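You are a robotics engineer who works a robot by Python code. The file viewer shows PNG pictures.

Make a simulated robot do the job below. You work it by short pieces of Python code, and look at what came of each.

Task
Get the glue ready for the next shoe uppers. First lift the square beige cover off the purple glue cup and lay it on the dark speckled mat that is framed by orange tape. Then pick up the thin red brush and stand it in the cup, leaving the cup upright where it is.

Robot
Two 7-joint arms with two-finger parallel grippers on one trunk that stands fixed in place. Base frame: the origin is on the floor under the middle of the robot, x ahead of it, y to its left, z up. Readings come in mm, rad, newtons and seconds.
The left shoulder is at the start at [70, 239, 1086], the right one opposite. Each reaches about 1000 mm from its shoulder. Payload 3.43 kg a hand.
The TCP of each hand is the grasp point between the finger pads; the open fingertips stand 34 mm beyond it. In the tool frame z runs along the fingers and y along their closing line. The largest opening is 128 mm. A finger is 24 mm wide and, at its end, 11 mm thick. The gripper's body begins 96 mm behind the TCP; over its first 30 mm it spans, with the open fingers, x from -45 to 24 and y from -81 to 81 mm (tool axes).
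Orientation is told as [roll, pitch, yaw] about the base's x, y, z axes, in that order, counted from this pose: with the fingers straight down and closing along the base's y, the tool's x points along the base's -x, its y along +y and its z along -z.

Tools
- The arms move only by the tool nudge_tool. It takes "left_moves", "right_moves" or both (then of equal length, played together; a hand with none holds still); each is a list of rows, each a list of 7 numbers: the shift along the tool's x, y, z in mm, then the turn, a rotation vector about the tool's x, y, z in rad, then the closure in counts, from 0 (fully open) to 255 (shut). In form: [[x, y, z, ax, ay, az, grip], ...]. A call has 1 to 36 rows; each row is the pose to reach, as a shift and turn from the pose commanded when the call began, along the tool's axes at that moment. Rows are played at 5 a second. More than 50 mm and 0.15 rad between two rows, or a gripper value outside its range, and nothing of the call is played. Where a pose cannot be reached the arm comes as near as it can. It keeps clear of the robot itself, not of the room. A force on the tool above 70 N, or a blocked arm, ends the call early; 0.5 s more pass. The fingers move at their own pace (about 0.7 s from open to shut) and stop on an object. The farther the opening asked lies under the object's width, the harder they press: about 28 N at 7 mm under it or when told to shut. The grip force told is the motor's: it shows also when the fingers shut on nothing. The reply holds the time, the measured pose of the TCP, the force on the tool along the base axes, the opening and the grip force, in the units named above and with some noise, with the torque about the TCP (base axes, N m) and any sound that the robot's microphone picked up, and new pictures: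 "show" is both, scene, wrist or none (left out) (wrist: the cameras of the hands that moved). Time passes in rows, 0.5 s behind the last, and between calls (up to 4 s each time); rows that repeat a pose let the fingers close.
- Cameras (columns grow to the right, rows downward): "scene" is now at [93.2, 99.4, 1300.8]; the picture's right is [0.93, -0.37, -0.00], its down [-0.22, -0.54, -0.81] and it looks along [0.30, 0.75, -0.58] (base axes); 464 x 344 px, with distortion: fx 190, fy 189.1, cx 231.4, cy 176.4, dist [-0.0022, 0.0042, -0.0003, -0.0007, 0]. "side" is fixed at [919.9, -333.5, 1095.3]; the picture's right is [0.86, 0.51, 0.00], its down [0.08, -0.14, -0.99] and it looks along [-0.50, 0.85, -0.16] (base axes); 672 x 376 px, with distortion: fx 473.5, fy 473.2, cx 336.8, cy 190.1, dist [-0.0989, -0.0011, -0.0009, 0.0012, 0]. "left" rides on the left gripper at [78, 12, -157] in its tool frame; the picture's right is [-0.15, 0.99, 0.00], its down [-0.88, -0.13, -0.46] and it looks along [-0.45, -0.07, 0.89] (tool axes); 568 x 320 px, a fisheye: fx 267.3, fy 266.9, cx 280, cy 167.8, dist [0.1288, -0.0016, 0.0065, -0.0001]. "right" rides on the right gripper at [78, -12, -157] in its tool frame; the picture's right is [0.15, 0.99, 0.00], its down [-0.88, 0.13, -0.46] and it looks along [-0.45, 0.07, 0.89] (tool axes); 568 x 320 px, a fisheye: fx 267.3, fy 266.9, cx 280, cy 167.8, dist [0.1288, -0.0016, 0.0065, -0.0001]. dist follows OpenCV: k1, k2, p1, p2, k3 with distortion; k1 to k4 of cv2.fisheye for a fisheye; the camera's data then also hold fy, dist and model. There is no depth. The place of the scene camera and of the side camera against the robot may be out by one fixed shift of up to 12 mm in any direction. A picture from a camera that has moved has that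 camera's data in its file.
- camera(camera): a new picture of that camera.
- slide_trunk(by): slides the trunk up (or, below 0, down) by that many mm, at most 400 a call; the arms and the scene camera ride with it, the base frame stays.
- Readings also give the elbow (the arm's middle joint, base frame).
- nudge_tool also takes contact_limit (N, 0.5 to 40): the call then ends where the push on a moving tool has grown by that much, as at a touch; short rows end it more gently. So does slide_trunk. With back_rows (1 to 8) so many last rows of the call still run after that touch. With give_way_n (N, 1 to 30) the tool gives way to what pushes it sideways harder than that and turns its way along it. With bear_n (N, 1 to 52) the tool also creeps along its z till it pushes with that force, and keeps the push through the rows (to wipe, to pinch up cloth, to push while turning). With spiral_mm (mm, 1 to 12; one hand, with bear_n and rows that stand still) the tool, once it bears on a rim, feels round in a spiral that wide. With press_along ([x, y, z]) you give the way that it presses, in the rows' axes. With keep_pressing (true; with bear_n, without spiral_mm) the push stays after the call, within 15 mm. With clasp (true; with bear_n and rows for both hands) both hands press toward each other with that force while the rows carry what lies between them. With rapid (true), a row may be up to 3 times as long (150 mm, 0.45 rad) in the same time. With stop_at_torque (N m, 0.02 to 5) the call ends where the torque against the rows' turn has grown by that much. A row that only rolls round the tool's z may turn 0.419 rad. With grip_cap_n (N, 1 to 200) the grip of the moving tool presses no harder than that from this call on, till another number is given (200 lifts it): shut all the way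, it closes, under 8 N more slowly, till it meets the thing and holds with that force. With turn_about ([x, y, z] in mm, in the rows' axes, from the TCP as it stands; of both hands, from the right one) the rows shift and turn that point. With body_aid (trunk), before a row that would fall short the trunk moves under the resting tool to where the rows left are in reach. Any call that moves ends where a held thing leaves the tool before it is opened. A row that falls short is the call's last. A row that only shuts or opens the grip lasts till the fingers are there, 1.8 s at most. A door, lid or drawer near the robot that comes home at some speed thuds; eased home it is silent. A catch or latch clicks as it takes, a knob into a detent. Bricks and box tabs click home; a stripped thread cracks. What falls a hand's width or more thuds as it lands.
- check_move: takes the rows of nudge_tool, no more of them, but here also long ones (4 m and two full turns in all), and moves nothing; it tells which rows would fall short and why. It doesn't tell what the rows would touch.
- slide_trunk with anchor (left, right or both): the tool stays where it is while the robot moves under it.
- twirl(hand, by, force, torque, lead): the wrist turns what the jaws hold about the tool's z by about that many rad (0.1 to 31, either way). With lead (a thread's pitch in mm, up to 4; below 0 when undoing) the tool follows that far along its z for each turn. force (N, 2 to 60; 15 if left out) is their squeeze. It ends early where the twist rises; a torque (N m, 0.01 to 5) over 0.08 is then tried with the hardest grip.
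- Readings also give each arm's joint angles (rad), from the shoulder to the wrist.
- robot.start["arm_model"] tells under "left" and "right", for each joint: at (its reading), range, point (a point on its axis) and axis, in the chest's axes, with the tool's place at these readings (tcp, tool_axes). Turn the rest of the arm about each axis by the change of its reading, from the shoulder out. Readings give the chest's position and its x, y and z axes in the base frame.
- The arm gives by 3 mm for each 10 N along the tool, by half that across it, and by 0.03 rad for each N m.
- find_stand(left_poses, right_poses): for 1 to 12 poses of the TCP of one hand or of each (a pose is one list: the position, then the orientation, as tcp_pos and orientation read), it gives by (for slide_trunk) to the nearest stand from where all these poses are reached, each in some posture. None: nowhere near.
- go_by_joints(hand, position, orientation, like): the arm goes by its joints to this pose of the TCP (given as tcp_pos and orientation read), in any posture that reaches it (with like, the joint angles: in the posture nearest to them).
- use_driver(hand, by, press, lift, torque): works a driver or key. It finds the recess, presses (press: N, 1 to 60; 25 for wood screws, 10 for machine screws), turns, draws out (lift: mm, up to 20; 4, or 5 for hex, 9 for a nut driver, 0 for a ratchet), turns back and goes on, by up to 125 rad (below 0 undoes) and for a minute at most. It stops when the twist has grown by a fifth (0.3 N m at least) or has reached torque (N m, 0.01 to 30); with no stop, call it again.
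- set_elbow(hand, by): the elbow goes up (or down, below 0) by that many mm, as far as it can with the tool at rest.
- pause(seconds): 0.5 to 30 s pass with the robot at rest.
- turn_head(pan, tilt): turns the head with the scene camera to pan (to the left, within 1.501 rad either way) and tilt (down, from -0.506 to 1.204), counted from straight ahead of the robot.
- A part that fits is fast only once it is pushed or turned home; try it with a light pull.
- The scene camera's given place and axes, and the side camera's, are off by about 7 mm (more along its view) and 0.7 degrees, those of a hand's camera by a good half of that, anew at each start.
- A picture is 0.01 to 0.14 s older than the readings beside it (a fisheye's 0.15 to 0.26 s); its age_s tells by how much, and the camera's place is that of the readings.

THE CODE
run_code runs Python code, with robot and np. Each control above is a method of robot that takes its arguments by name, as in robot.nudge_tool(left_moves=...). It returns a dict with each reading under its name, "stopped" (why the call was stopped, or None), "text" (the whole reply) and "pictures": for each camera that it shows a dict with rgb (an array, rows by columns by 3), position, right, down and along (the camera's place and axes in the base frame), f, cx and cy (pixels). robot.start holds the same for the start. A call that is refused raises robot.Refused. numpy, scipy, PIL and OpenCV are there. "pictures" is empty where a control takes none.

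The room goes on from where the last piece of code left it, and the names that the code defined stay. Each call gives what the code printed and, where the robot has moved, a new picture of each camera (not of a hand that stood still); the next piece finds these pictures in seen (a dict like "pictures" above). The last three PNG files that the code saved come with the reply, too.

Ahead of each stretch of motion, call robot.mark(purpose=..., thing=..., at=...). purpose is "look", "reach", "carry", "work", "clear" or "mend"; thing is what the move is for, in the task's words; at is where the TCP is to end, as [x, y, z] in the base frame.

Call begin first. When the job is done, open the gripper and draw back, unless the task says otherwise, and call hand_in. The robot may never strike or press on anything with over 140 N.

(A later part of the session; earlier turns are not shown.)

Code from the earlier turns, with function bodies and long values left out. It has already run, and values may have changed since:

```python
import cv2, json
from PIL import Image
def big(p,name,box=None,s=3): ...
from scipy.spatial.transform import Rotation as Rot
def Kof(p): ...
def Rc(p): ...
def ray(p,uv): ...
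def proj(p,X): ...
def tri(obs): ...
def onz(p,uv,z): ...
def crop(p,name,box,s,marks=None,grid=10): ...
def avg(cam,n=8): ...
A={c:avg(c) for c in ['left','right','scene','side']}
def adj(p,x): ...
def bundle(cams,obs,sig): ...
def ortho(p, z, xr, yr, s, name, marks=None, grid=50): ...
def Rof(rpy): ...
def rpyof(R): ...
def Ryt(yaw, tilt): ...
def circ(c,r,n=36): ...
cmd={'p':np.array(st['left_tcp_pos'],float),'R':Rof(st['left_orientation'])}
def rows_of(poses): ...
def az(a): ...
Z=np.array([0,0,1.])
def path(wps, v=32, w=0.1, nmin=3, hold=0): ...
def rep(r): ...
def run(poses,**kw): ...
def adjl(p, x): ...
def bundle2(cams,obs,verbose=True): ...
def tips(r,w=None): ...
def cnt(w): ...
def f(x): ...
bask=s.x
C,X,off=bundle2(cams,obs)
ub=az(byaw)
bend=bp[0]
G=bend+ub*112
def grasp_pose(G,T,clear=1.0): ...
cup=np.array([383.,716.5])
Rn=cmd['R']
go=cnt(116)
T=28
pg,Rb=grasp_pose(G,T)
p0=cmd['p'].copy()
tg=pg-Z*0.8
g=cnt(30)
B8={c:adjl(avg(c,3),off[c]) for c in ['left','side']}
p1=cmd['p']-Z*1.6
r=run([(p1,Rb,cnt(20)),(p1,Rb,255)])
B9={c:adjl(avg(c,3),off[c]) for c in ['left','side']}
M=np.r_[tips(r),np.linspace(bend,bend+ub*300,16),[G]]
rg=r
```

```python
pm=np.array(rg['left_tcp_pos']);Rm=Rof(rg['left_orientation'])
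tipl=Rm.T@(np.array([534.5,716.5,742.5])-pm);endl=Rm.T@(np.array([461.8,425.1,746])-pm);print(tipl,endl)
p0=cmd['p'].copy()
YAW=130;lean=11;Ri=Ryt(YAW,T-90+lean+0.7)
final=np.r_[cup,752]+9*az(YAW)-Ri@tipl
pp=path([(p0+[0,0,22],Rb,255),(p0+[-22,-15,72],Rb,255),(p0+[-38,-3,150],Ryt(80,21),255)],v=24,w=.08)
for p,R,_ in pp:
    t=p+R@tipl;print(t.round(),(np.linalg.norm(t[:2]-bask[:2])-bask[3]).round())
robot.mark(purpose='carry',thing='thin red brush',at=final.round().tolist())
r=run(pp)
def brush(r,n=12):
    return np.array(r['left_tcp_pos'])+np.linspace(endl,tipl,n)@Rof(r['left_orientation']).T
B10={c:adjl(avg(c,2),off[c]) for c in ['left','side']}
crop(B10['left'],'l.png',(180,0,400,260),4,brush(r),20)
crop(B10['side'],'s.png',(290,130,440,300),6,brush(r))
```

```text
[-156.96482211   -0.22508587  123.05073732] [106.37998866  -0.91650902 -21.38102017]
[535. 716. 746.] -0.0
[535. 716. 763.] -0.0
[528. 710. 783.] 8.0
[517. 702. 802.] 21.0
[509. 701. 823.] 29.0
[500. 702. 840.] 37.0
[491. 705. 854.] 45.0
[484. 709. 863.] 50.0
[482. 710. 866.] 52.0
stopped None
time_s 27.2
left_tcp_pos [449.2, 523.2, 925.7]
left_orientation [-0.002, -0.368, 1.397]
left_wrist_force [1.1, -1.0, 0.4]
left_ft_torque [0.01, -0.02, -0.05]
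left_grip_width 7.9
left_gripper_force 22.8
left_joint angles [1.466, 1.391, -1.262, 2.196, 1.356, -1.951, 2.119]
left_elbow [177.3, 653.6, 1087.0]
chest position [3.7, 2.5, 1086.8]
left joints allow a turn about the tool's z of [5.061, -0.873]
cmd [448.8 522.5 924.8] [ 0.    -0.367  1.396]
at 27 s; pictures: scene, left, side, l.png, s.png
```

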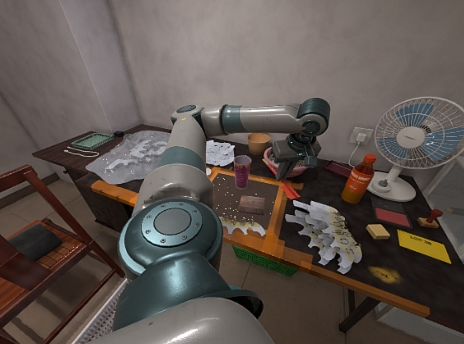

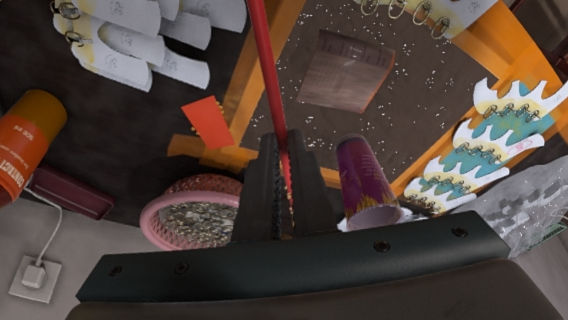

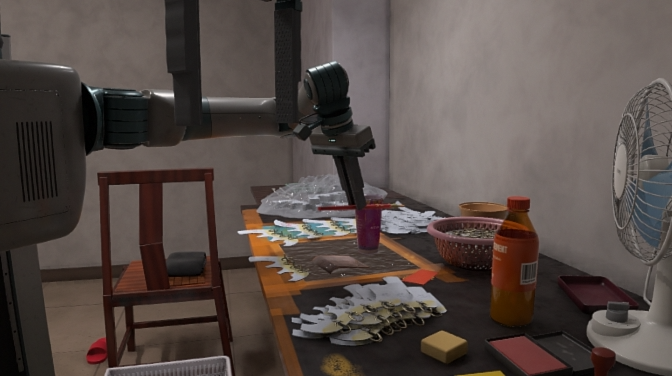

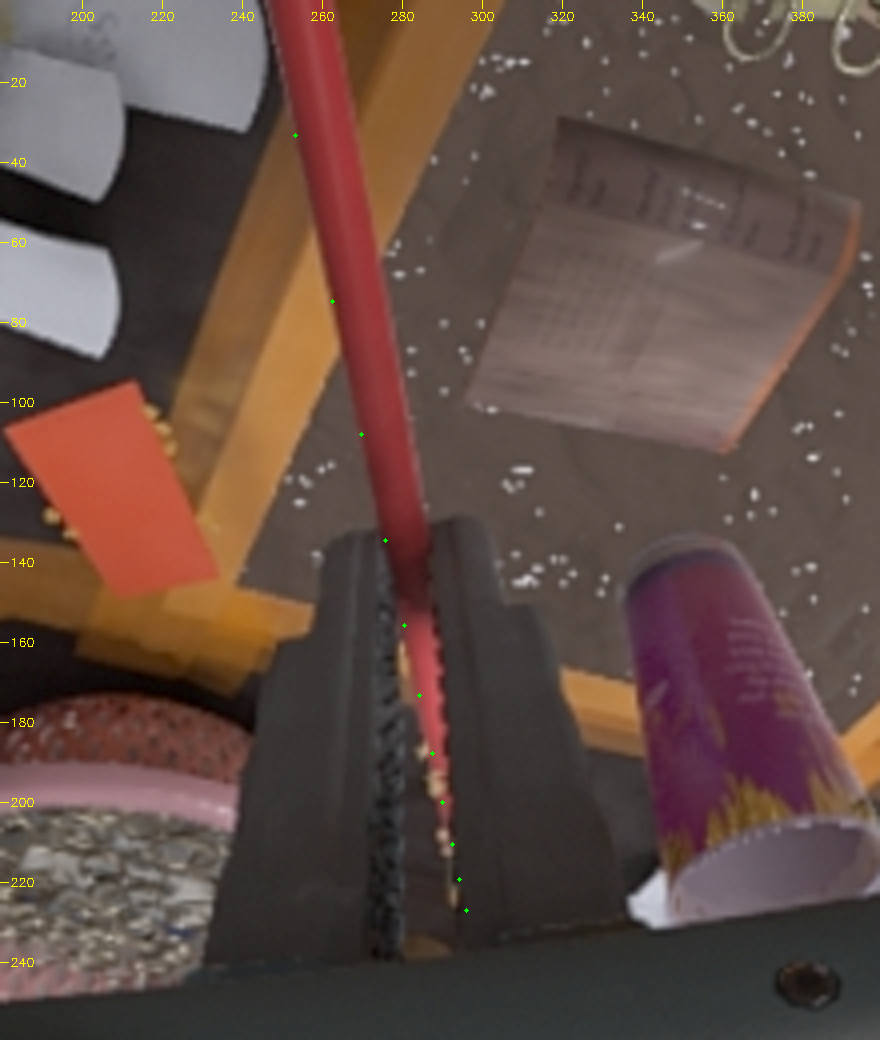

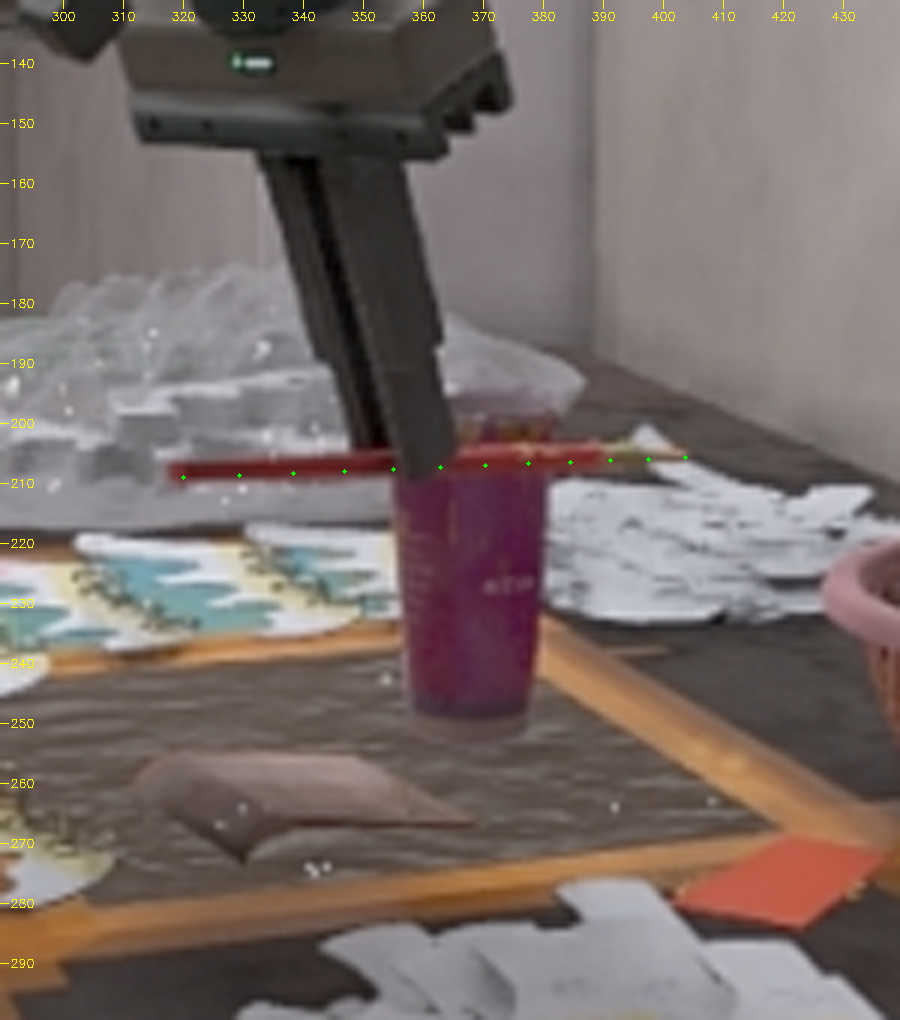

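```python
def bytip(t,R): return (np.array(t,float)-R@tipl,R,255)
t0=cmd['p']+cmd['R']@tipl;t1=np.r_[cup,908]-3*az(YAW);Tf=T-90+lean+0.7
wps=[]
for f in np.linspace(0,1,9)[1:]:
    t=t0+(t1-t0)*f; t[2]=t0[2]+(t1[2]-t0[2])*f+24*np.sin(np.pi*f)
    wps.append(bytip(t,Ryt(80+(YAW-80)*f,21+(Tf-21)*f)))
pp=path(wps,v=30,w=.10)
for p,R,_ in pp:
    t=p+R@tipl;print(p.round(),t.round(),np.hypot(max(0,np.linalg.norm(t[:2]-cup)-37),max(0,t[2]-883)).round())
ck=robot.check_move(left_moves=rows_of(pp+[(final,Ri,255)]))['text'];print(ck)
if 'every row' in ck:
    r=run(pp)
    raw11={c:avg(c,4) for c in ['left','scene','side']}
    B11={c:adjl(raw11[c],off[c]) for c in raw11}
    M=np.r_[brush(r),circ([*cup,882],36),circ([*cup,741],26.5)]
    crop(B11['left'],'l.png',(180,100,400,280),5,M,20)
    crop(B11['side'],'s.png',(310,40,430,260),6,M)
    crop(B11['scene'],'c.png',(205,70,295,200),9,M)
```

```text
[450. 523. 930.] [481. 710. 868.] 61.0
[454. 526. 947.] [476. 711. 874.] 56.0
[458. 532. 968.] [470. 711. 881.] 50.0
[462. 539. 988.] [464. 711. 887.] 44.0
[ 465.  548. 1008.] [458. 711. 894.] 39.0
[ 467.  558. 1026.] [452. 711. 899.] 36.0
[ 467.  569. 1042.] [446. 712. 904.] 33.0
[ 466.  582. 1057.] [439. 712. 908.] 32.0
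[ 465.  596. 1070.] [434. 712. 911.] 31.0
[ 461.  610. 1081.] [428. 712. 913.] 31.0
[ 455.  624. 1090.] [421. 713. 914.] 32.0
[ 448.  639. 1097.] [415. 713. 915.] 32.0
[ 440.  654. 1103.] [409. 713. 915.] 32.0
[ 429.  669. 1106.] [403. 713. 914.] 31.0
[ 417.  683. 1108.] [397. 714. 912.] 29.0
[ 404.  697. 1108.] [391. 714. 910.] 27.0
[ 392.  707. 1108.] [386. 714. 908.] 25.0
[ 388.  710. 1107.] [385. 714. 908.] 25.0
every row is in reach
stopped None
time_s 31.1
left_tcp_pos [388.8, 711.1, 1106.9]
left_orientation [-0.003, 0.877, 2.266]
left_wrist_force [-0.3, 0.4, -0.5]
left_ft_torque [-0.04, 0.01, 0.0]
left_grip_width 7.9
left_gripper_force 23.0
left_joint angles [1.84, 1.71, -1.218, 1.241, 2.204, -1.82, 2.096]
left_elbow [39.5, 666.7, 1088.3]
chest position [3.8, 3.7, 1083.8]
left joints allow a turn about the tool's z of [5.061, -0.873]
cmd [ 388.3  709.8 1107.4] [-0.     0.878  2.269]
at 31 s; pictures: scene, left, side, l.png, s.png, c.png
```

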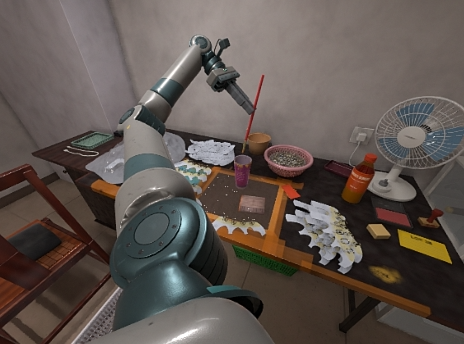

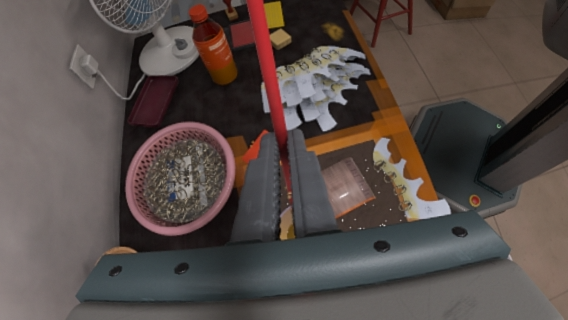

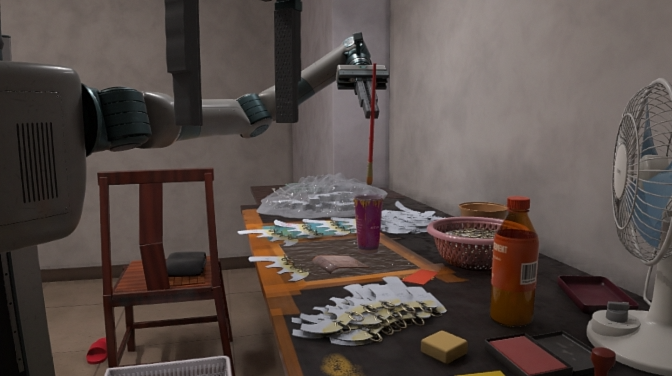

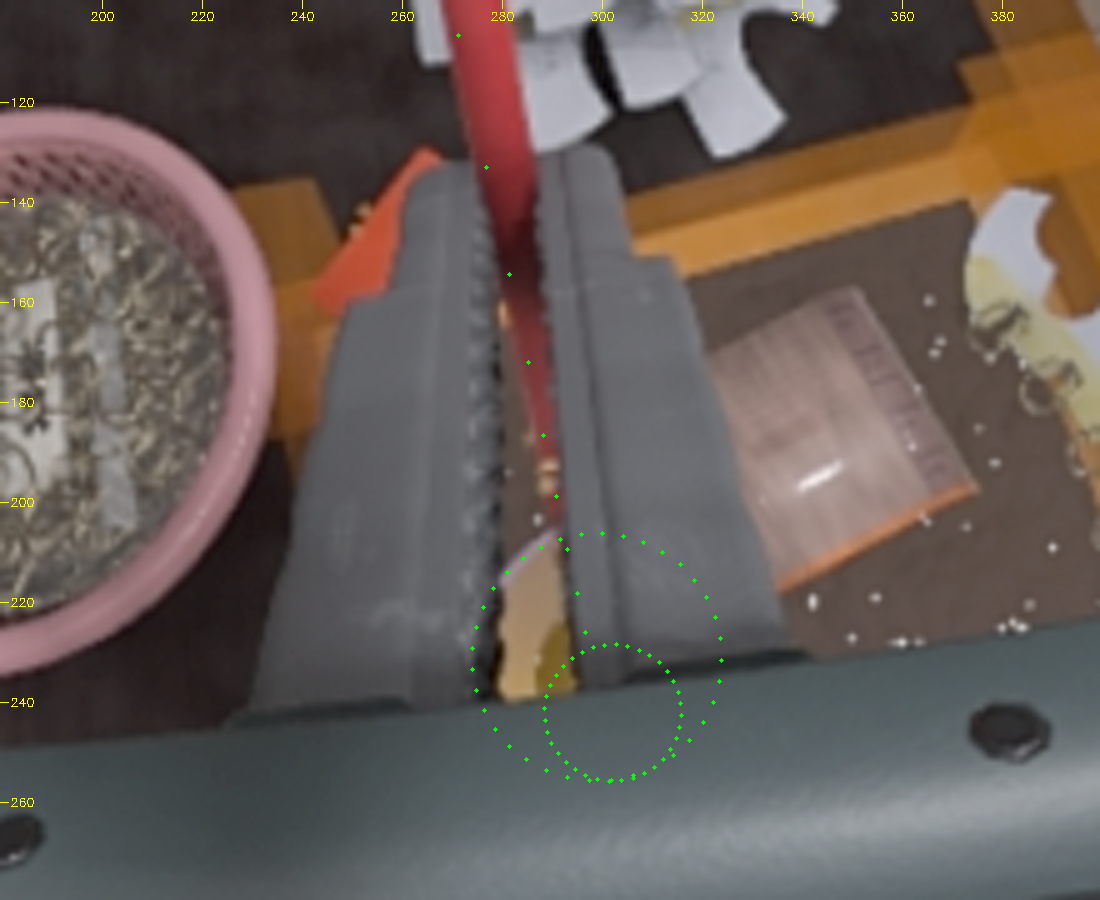

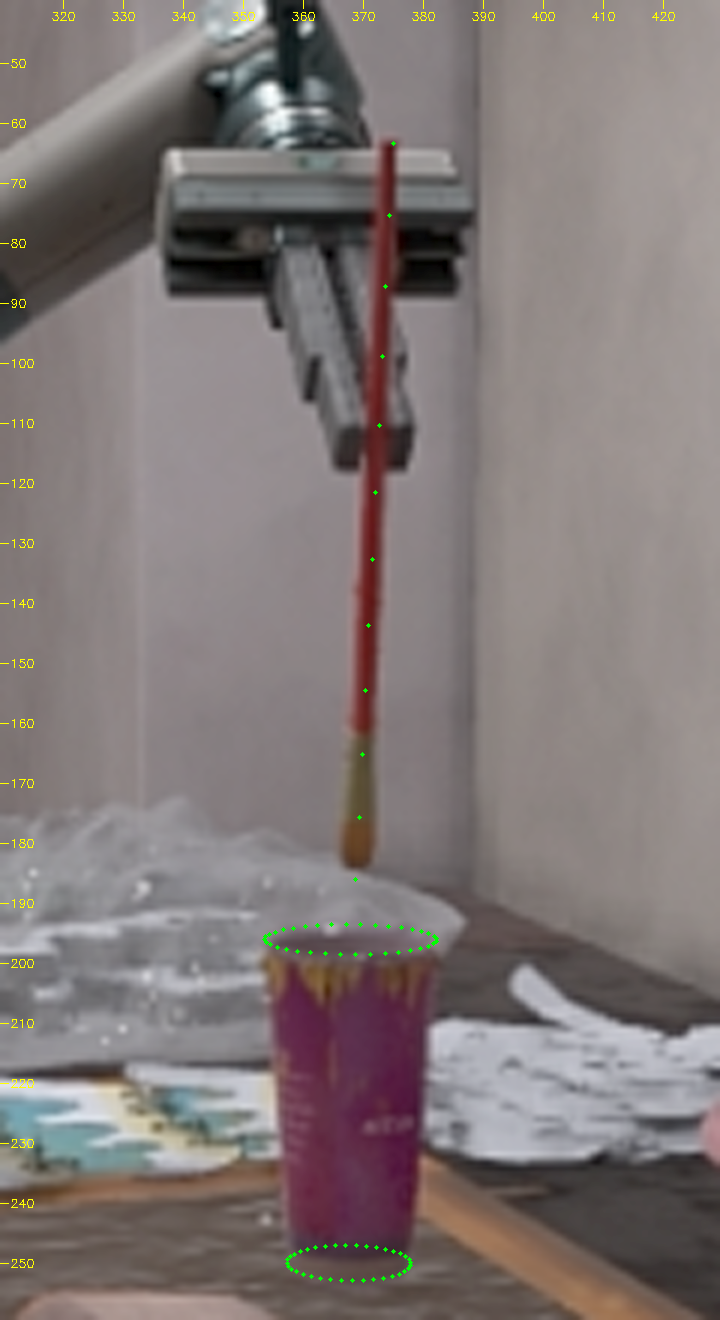

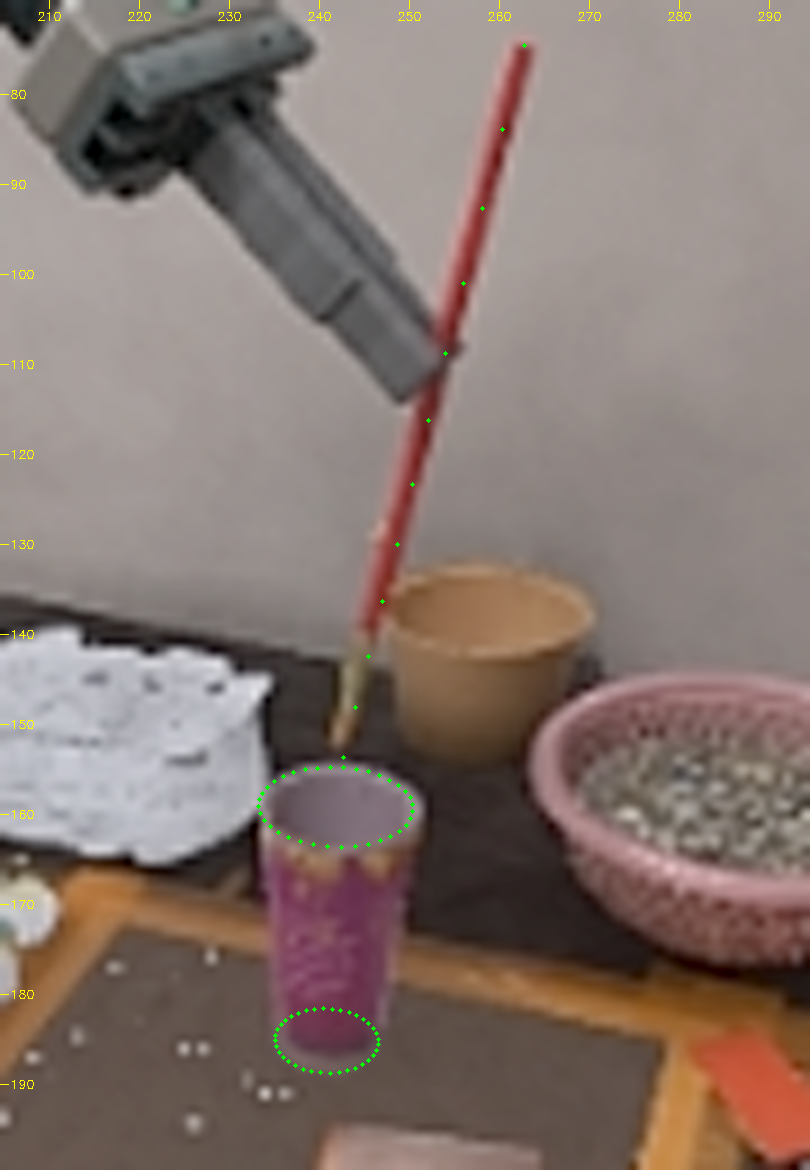

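```python
tf=np.r_[cup,741]+6.5*az(YAW)
def at(z): return t1+(tf-t1)*(z-t1[2])/(tf[2]-t1[2])
r=run(path([bytip(at(822),Ri)],v=20))
if r['stopped'] is None:
    r=run([bytip(at(z),Ri) for z in list(np.arange(817.2,760,-4.8))+list(np.arange(760,737,-3.))],contact_limit=2)
B12={c:adjl(avg(c,3),off[c]) for c in ['left','scene','side']}
M=np.r_[brush(r),circ([*cup,882],36)];print(brush(r)[-1])
crop(B12['left'],'l.png',(180,100,400,280),5,M,20)
crop(B12['side'],'s.png',(320,110,420,260),8,M)
crop(B12['scene'],'c.png',(205,100,285,200),11,M)
```

```text
stopped None
time_s 33.0
left_tcp_pos [384.2, 715.5, 1022.1]
left_orientation [-0.003, 0.875, 2.264]
left_wrist_force [0.2, -0.3, 0.4]
left_ft_torque [0.01, 0.0, -0.01]
left_grip_width 7.5
left_gripper_force 22.9
left_joint angles [1.803, 1.806, -1.452, 1.314, 2.285, -1.639, 1.922]
left_elbow [0.7, 665.5, 1075.5]
chest position [2.8, 2.5, 1085.0]
left joints allow a turn about the tool's z of [5.061, -1.047]
cmd [ 385.2  713.5 1021.4] [-0.     0.878  2.269]
stopped stopped in row 20 (left hand): the force on the tool changed by as much as was asked; the commanded pose now lies on the row's line, as far along as the tool got
time_s 37.9
left_tcp_pos [382.8, 719.4, 940.0]
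left_orientation [-0.005, 0.88, 2.264]
left_wrist_force [0.8, -0.4, 2.4]
left_ft_torque [0.01, -0.03, 0.0]
left_grip_width 7.9
left_gripper_force 21.9
left_joint angles [1.744, 1.845, -1.648, 1.325, 2.372, -1.48, 1.737]
left_elbow [-11.9, 663.3, 1066.7]
chest position [2.7, 2.2, 1085.0]
left joints allow a turn about the tool's z of [4.887, -1.396]
stopped in row 20 (left hand) the force on the tool changed by as much as was asked; the commanded pose now lies on the row's line, as far along as the tool got
cmd [382.8 719.4 940. ] [-0.005  0.88   2.264]
[380.1412111  723.91558793 740.62088799]
at 38 s; pictures: scene, left, side, l.png, s.png, c.png
```

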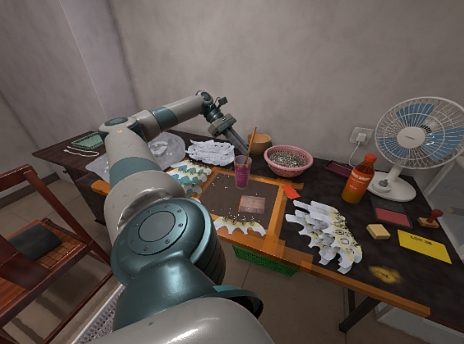

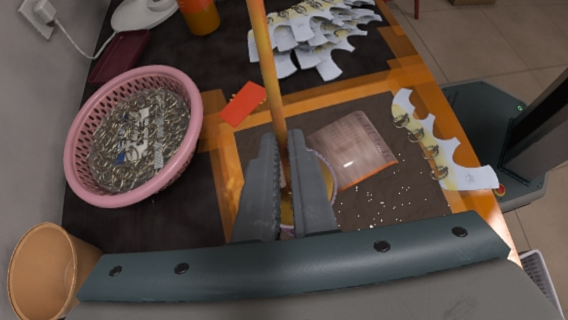

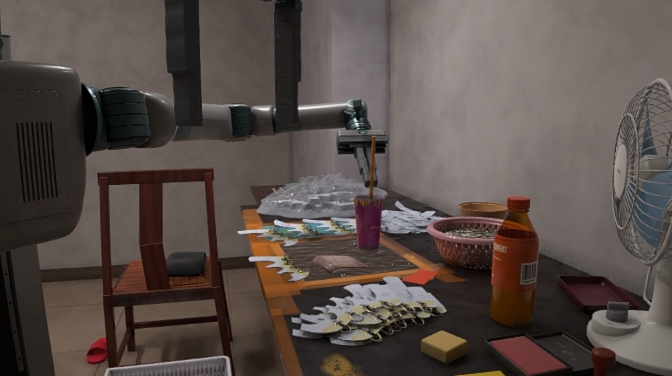

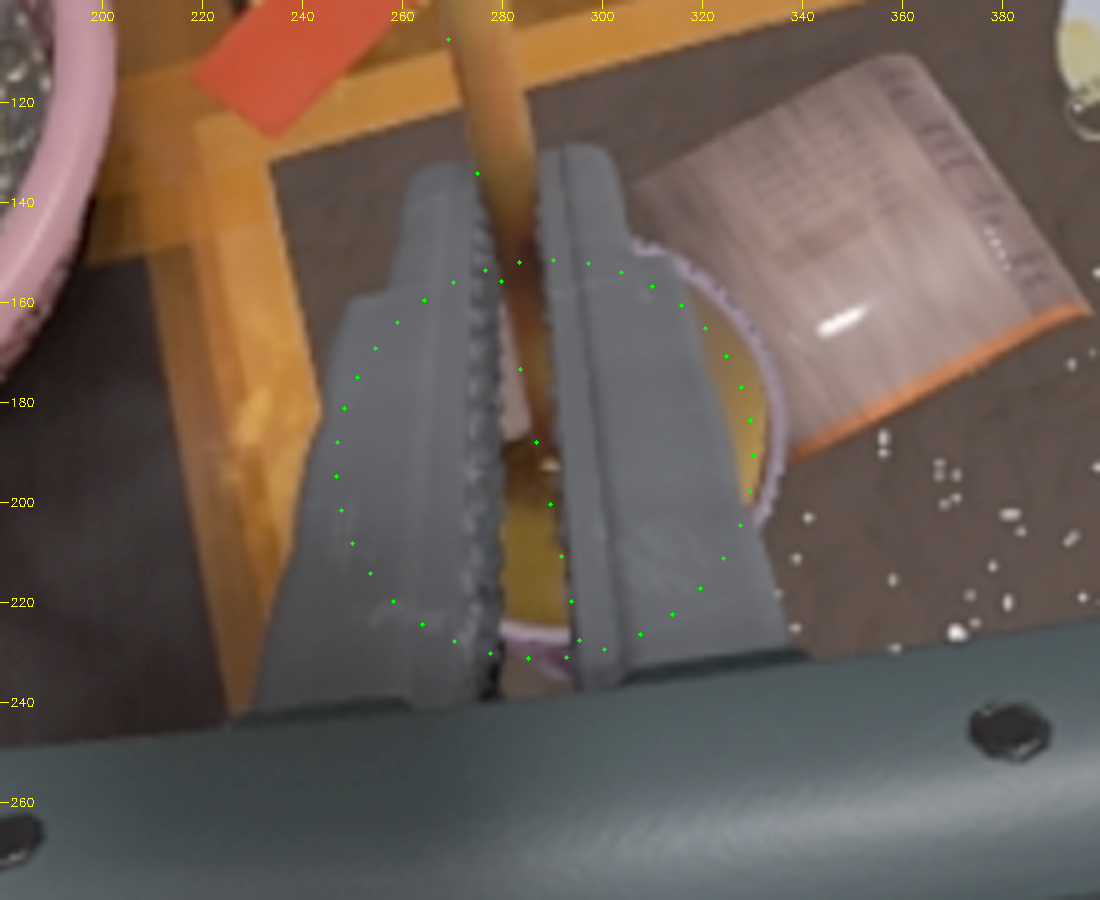

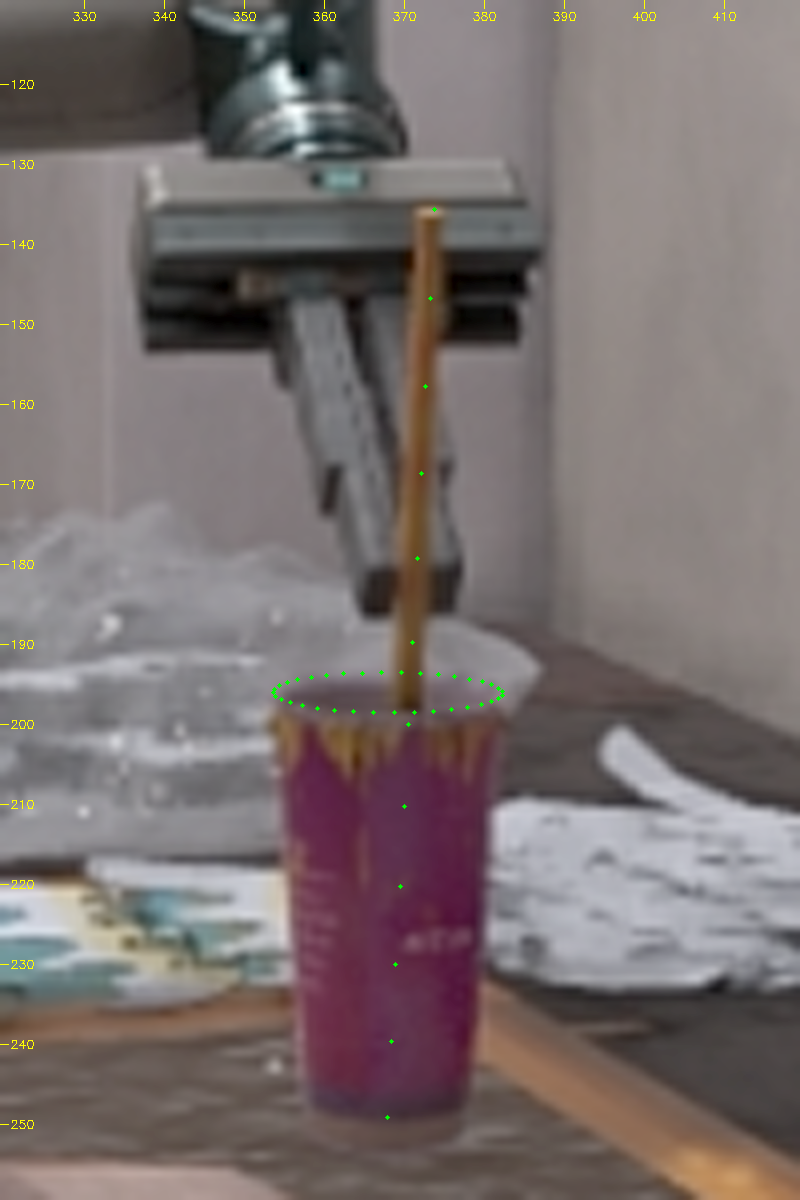

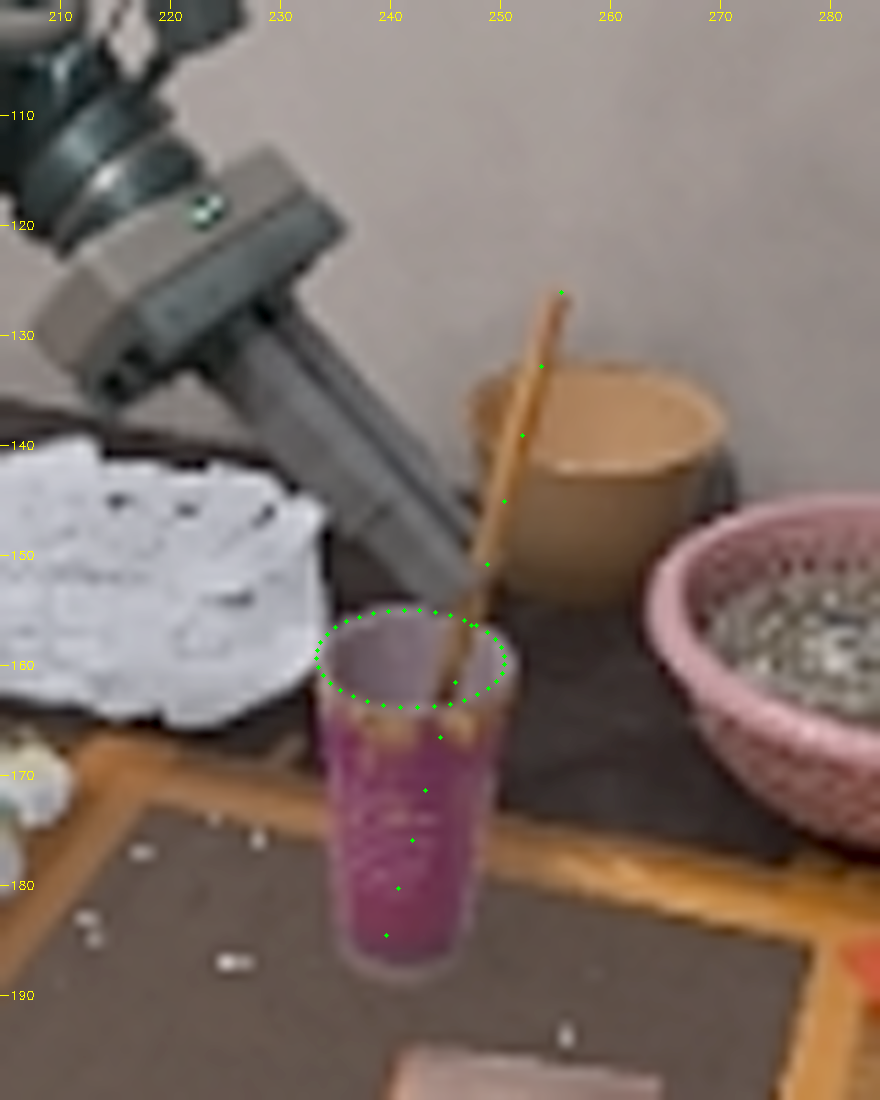

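```python
tp=cmd['p']+cmd['R']@tipl+Z*0.4;Rn=cmd['R']
def lean_by(a): return Rn@Rot.from_rotvec([0,np.radians(a),0]).as_matrix()
s_=1 if rpyof(lean_by(1))[1]<rpyof(Rn)[1] else -1
pp=[bytip(tp,lean_by(s_*a)) for a in [1.2,3.3,4.5]]
print(pp[-1][0],np.degrees(rpyof(pp[-1][1])))
robot.mark(purpose='carry',thing='thin red brush',at=pp[-1][0].round().tolist())
r=run(pp)
p0=cmd['p'].copy();Rn=cmd['R'];go=cnt(50)
back=p0-100*Rn[:,2]+Z*15
cmd['g']=go
pp=[(p0,Rn,cnt(22)),(p0,Rn,go)]+path([(back,Rn,0)],v=24)
ck=robot.check_move(left_moves=rows_of(pp))['text'];print(ck)
if 'every row' in ck:
    robot.mark(purpose='clear',thing='thin red brush',at=back.round().tolist())
    r=run(pp)
B13={c:adjl(avg(c,4),off[c]) for c in ['left','scene','side']}
M=np.r_[circ([*cup,882],36),circ([*cup,741],26.5)]
crop(B13['left'],'l.png',(100,0,500,260),4,None,20)
crop(B13['side'],'s.png',(290,110,440,300),6,M)
crop(B13['scene'],'c.png',(195,100,315,240),8,M)
```

```text
[392.8346638  707.42009093 939.3798173 ] [ -0.26238507  45.92033744 129.74995493]
stopped None
time_s 39.3
left_tcp_pos [392.0, 708.9, 938.7]
left_orientation [-0.002, 0.8, 2.267]
left_wrist_force [-0.7, -0.1, 0.9]
left_ft_torque [0.08, -0.04, -0.02]
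left_grip_width 7.7
left_gripper_force 23.2
left_joint angles [1.716, 1.833, -1.602, 1.395, 2.285, -1.459, 1.819]
left_elbow [-9.5, 664.1, 1075.5]
chest position [2.8, 2.3, 1085.0]
left joints allow a turn about the tool's z of [4.887, -1.222]
cmd [392.8 707.4 939.4] [-0.005  0.801  2.265]
every row is in reach
stopped None
time_s 42.0
left_tcp_pos [346.2, 761.4, 1021.5]
left_orientation [-0.003, 0.802, 2.266]
left_wrist_force [0.3, -0.2, 0.1]
left_ft_torque [0.02, 0.0, 0.0]
left_grip_width 127.9
left_gripper_force 0.1
left_joint angles [1.716, 1.798, -1.328, 1.162, 2.204, -1.782, 1.829]
left_elbow [0.5, 665.8, 1087.4]
chest position [2.8, 2.5, 1085.0]
left joints allow a turn about the tool's z of [4.887, -1.222]
cmd [ 346.5  762.4 1023.9] [-0.005  0.801  2.265]
at 42 s; pictures: scene, left, side, l.png, s.png, c.png
```

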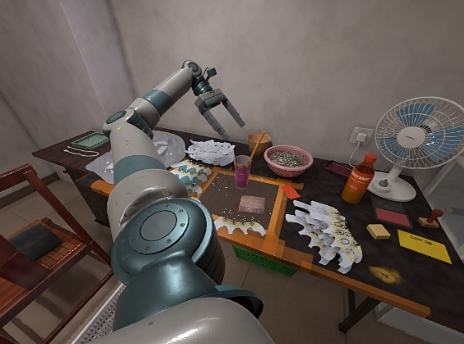

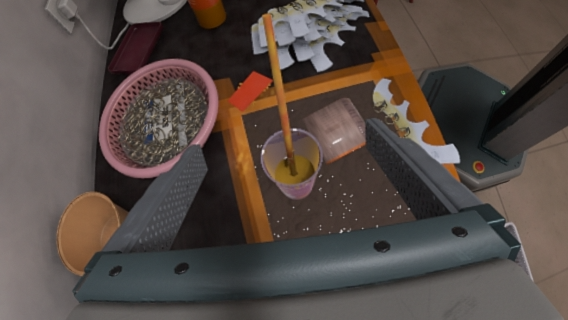

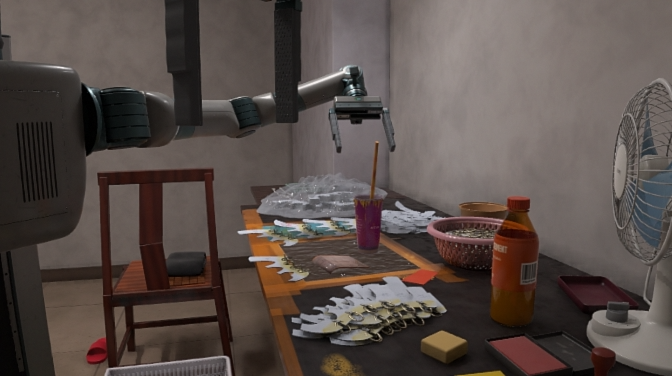

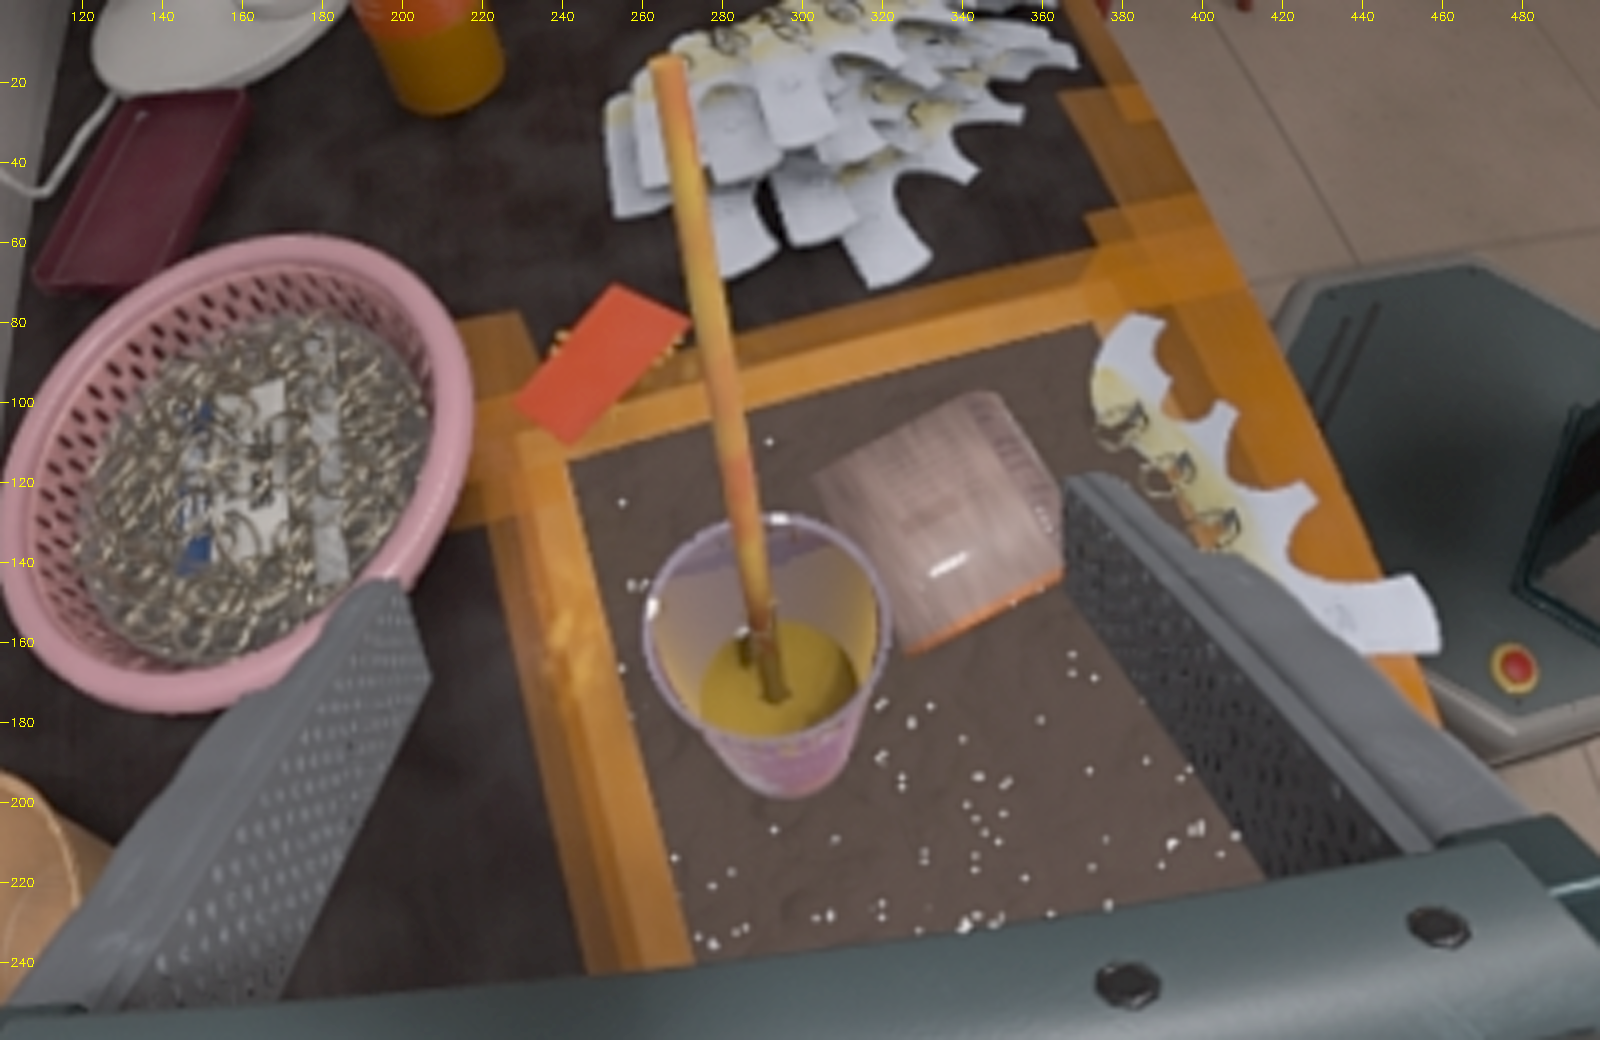

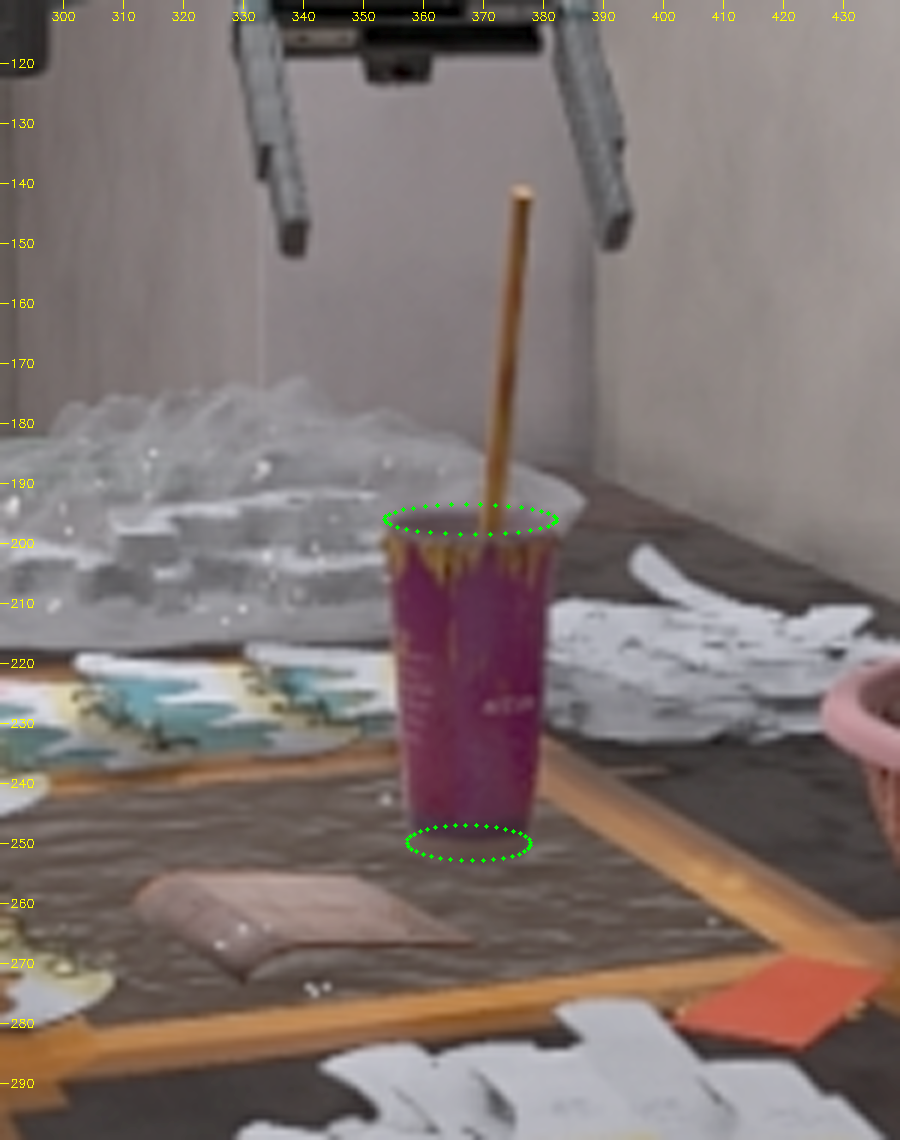

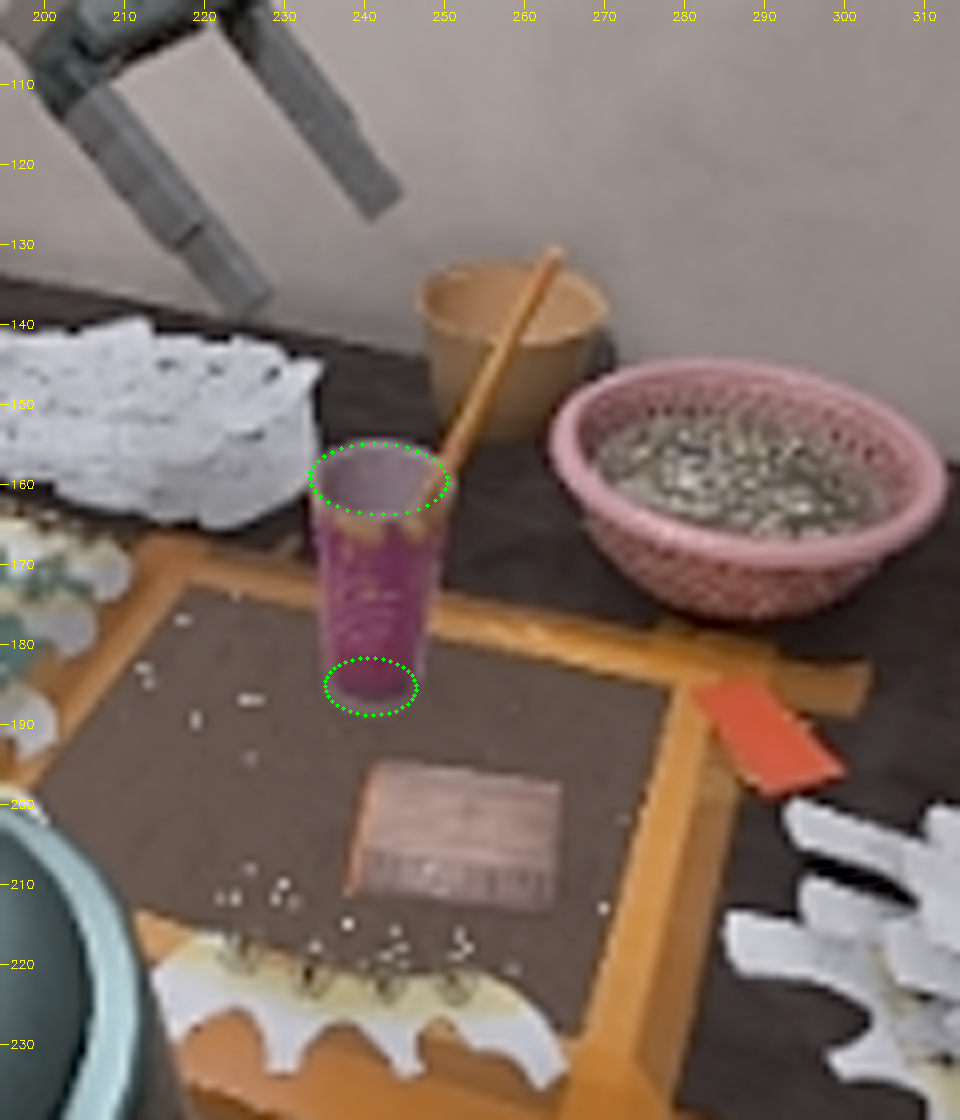

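```python
F=avg('side',5)
d=np.abs(F['rgb'].astype(int)-A['side']['rgb'].astype(int)).max(2)
Image.fromarray(cv2.resize(np.vstack([F['rgb'],np.repeat(np.clip(d*3,0,255).astype(np.uint8)[...,None],3,2)]),None,fx=1.7,fy=1.7)).save('d.png')
print('change since release',np.abs(F['rgb'].astype(int)-B13['side']['rgb'].astype(int))[135:275,345:385].mean())
top,e=tri([(B13['side'],(376.5,141.3)),(B13['scene'],(263.7,130.8)),(B13['left'],(266,15))])
print(top,e,'finger gap',min(np.linalg.norm(tips(r)[:,None]-np.linspace(top,np.r_[cup,744],40)[None],axis=2).ravel()))
```

```text
change since release 0.4220833333333333
[ 435.5  652.8 1024.9] [[-0.5, -0.2], [0.1, 0.1], [-1.2, 0.2]] finger gap 116.57782025660246
at 42 s; pictures: d.png
```

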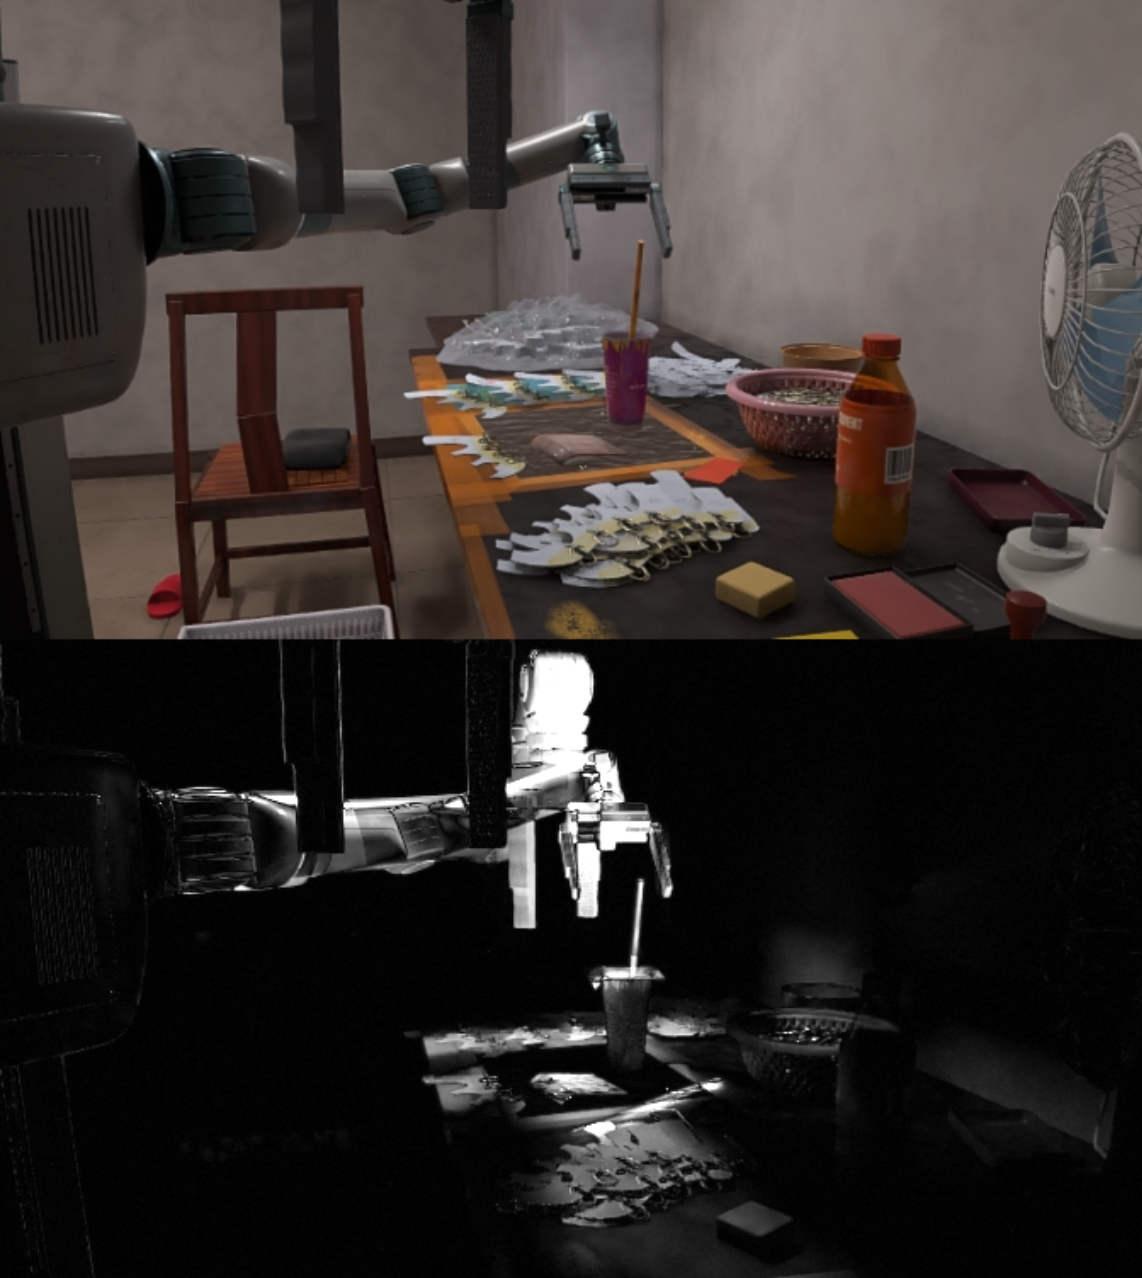

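Request:
hand_in()

```text
Handed in.
```

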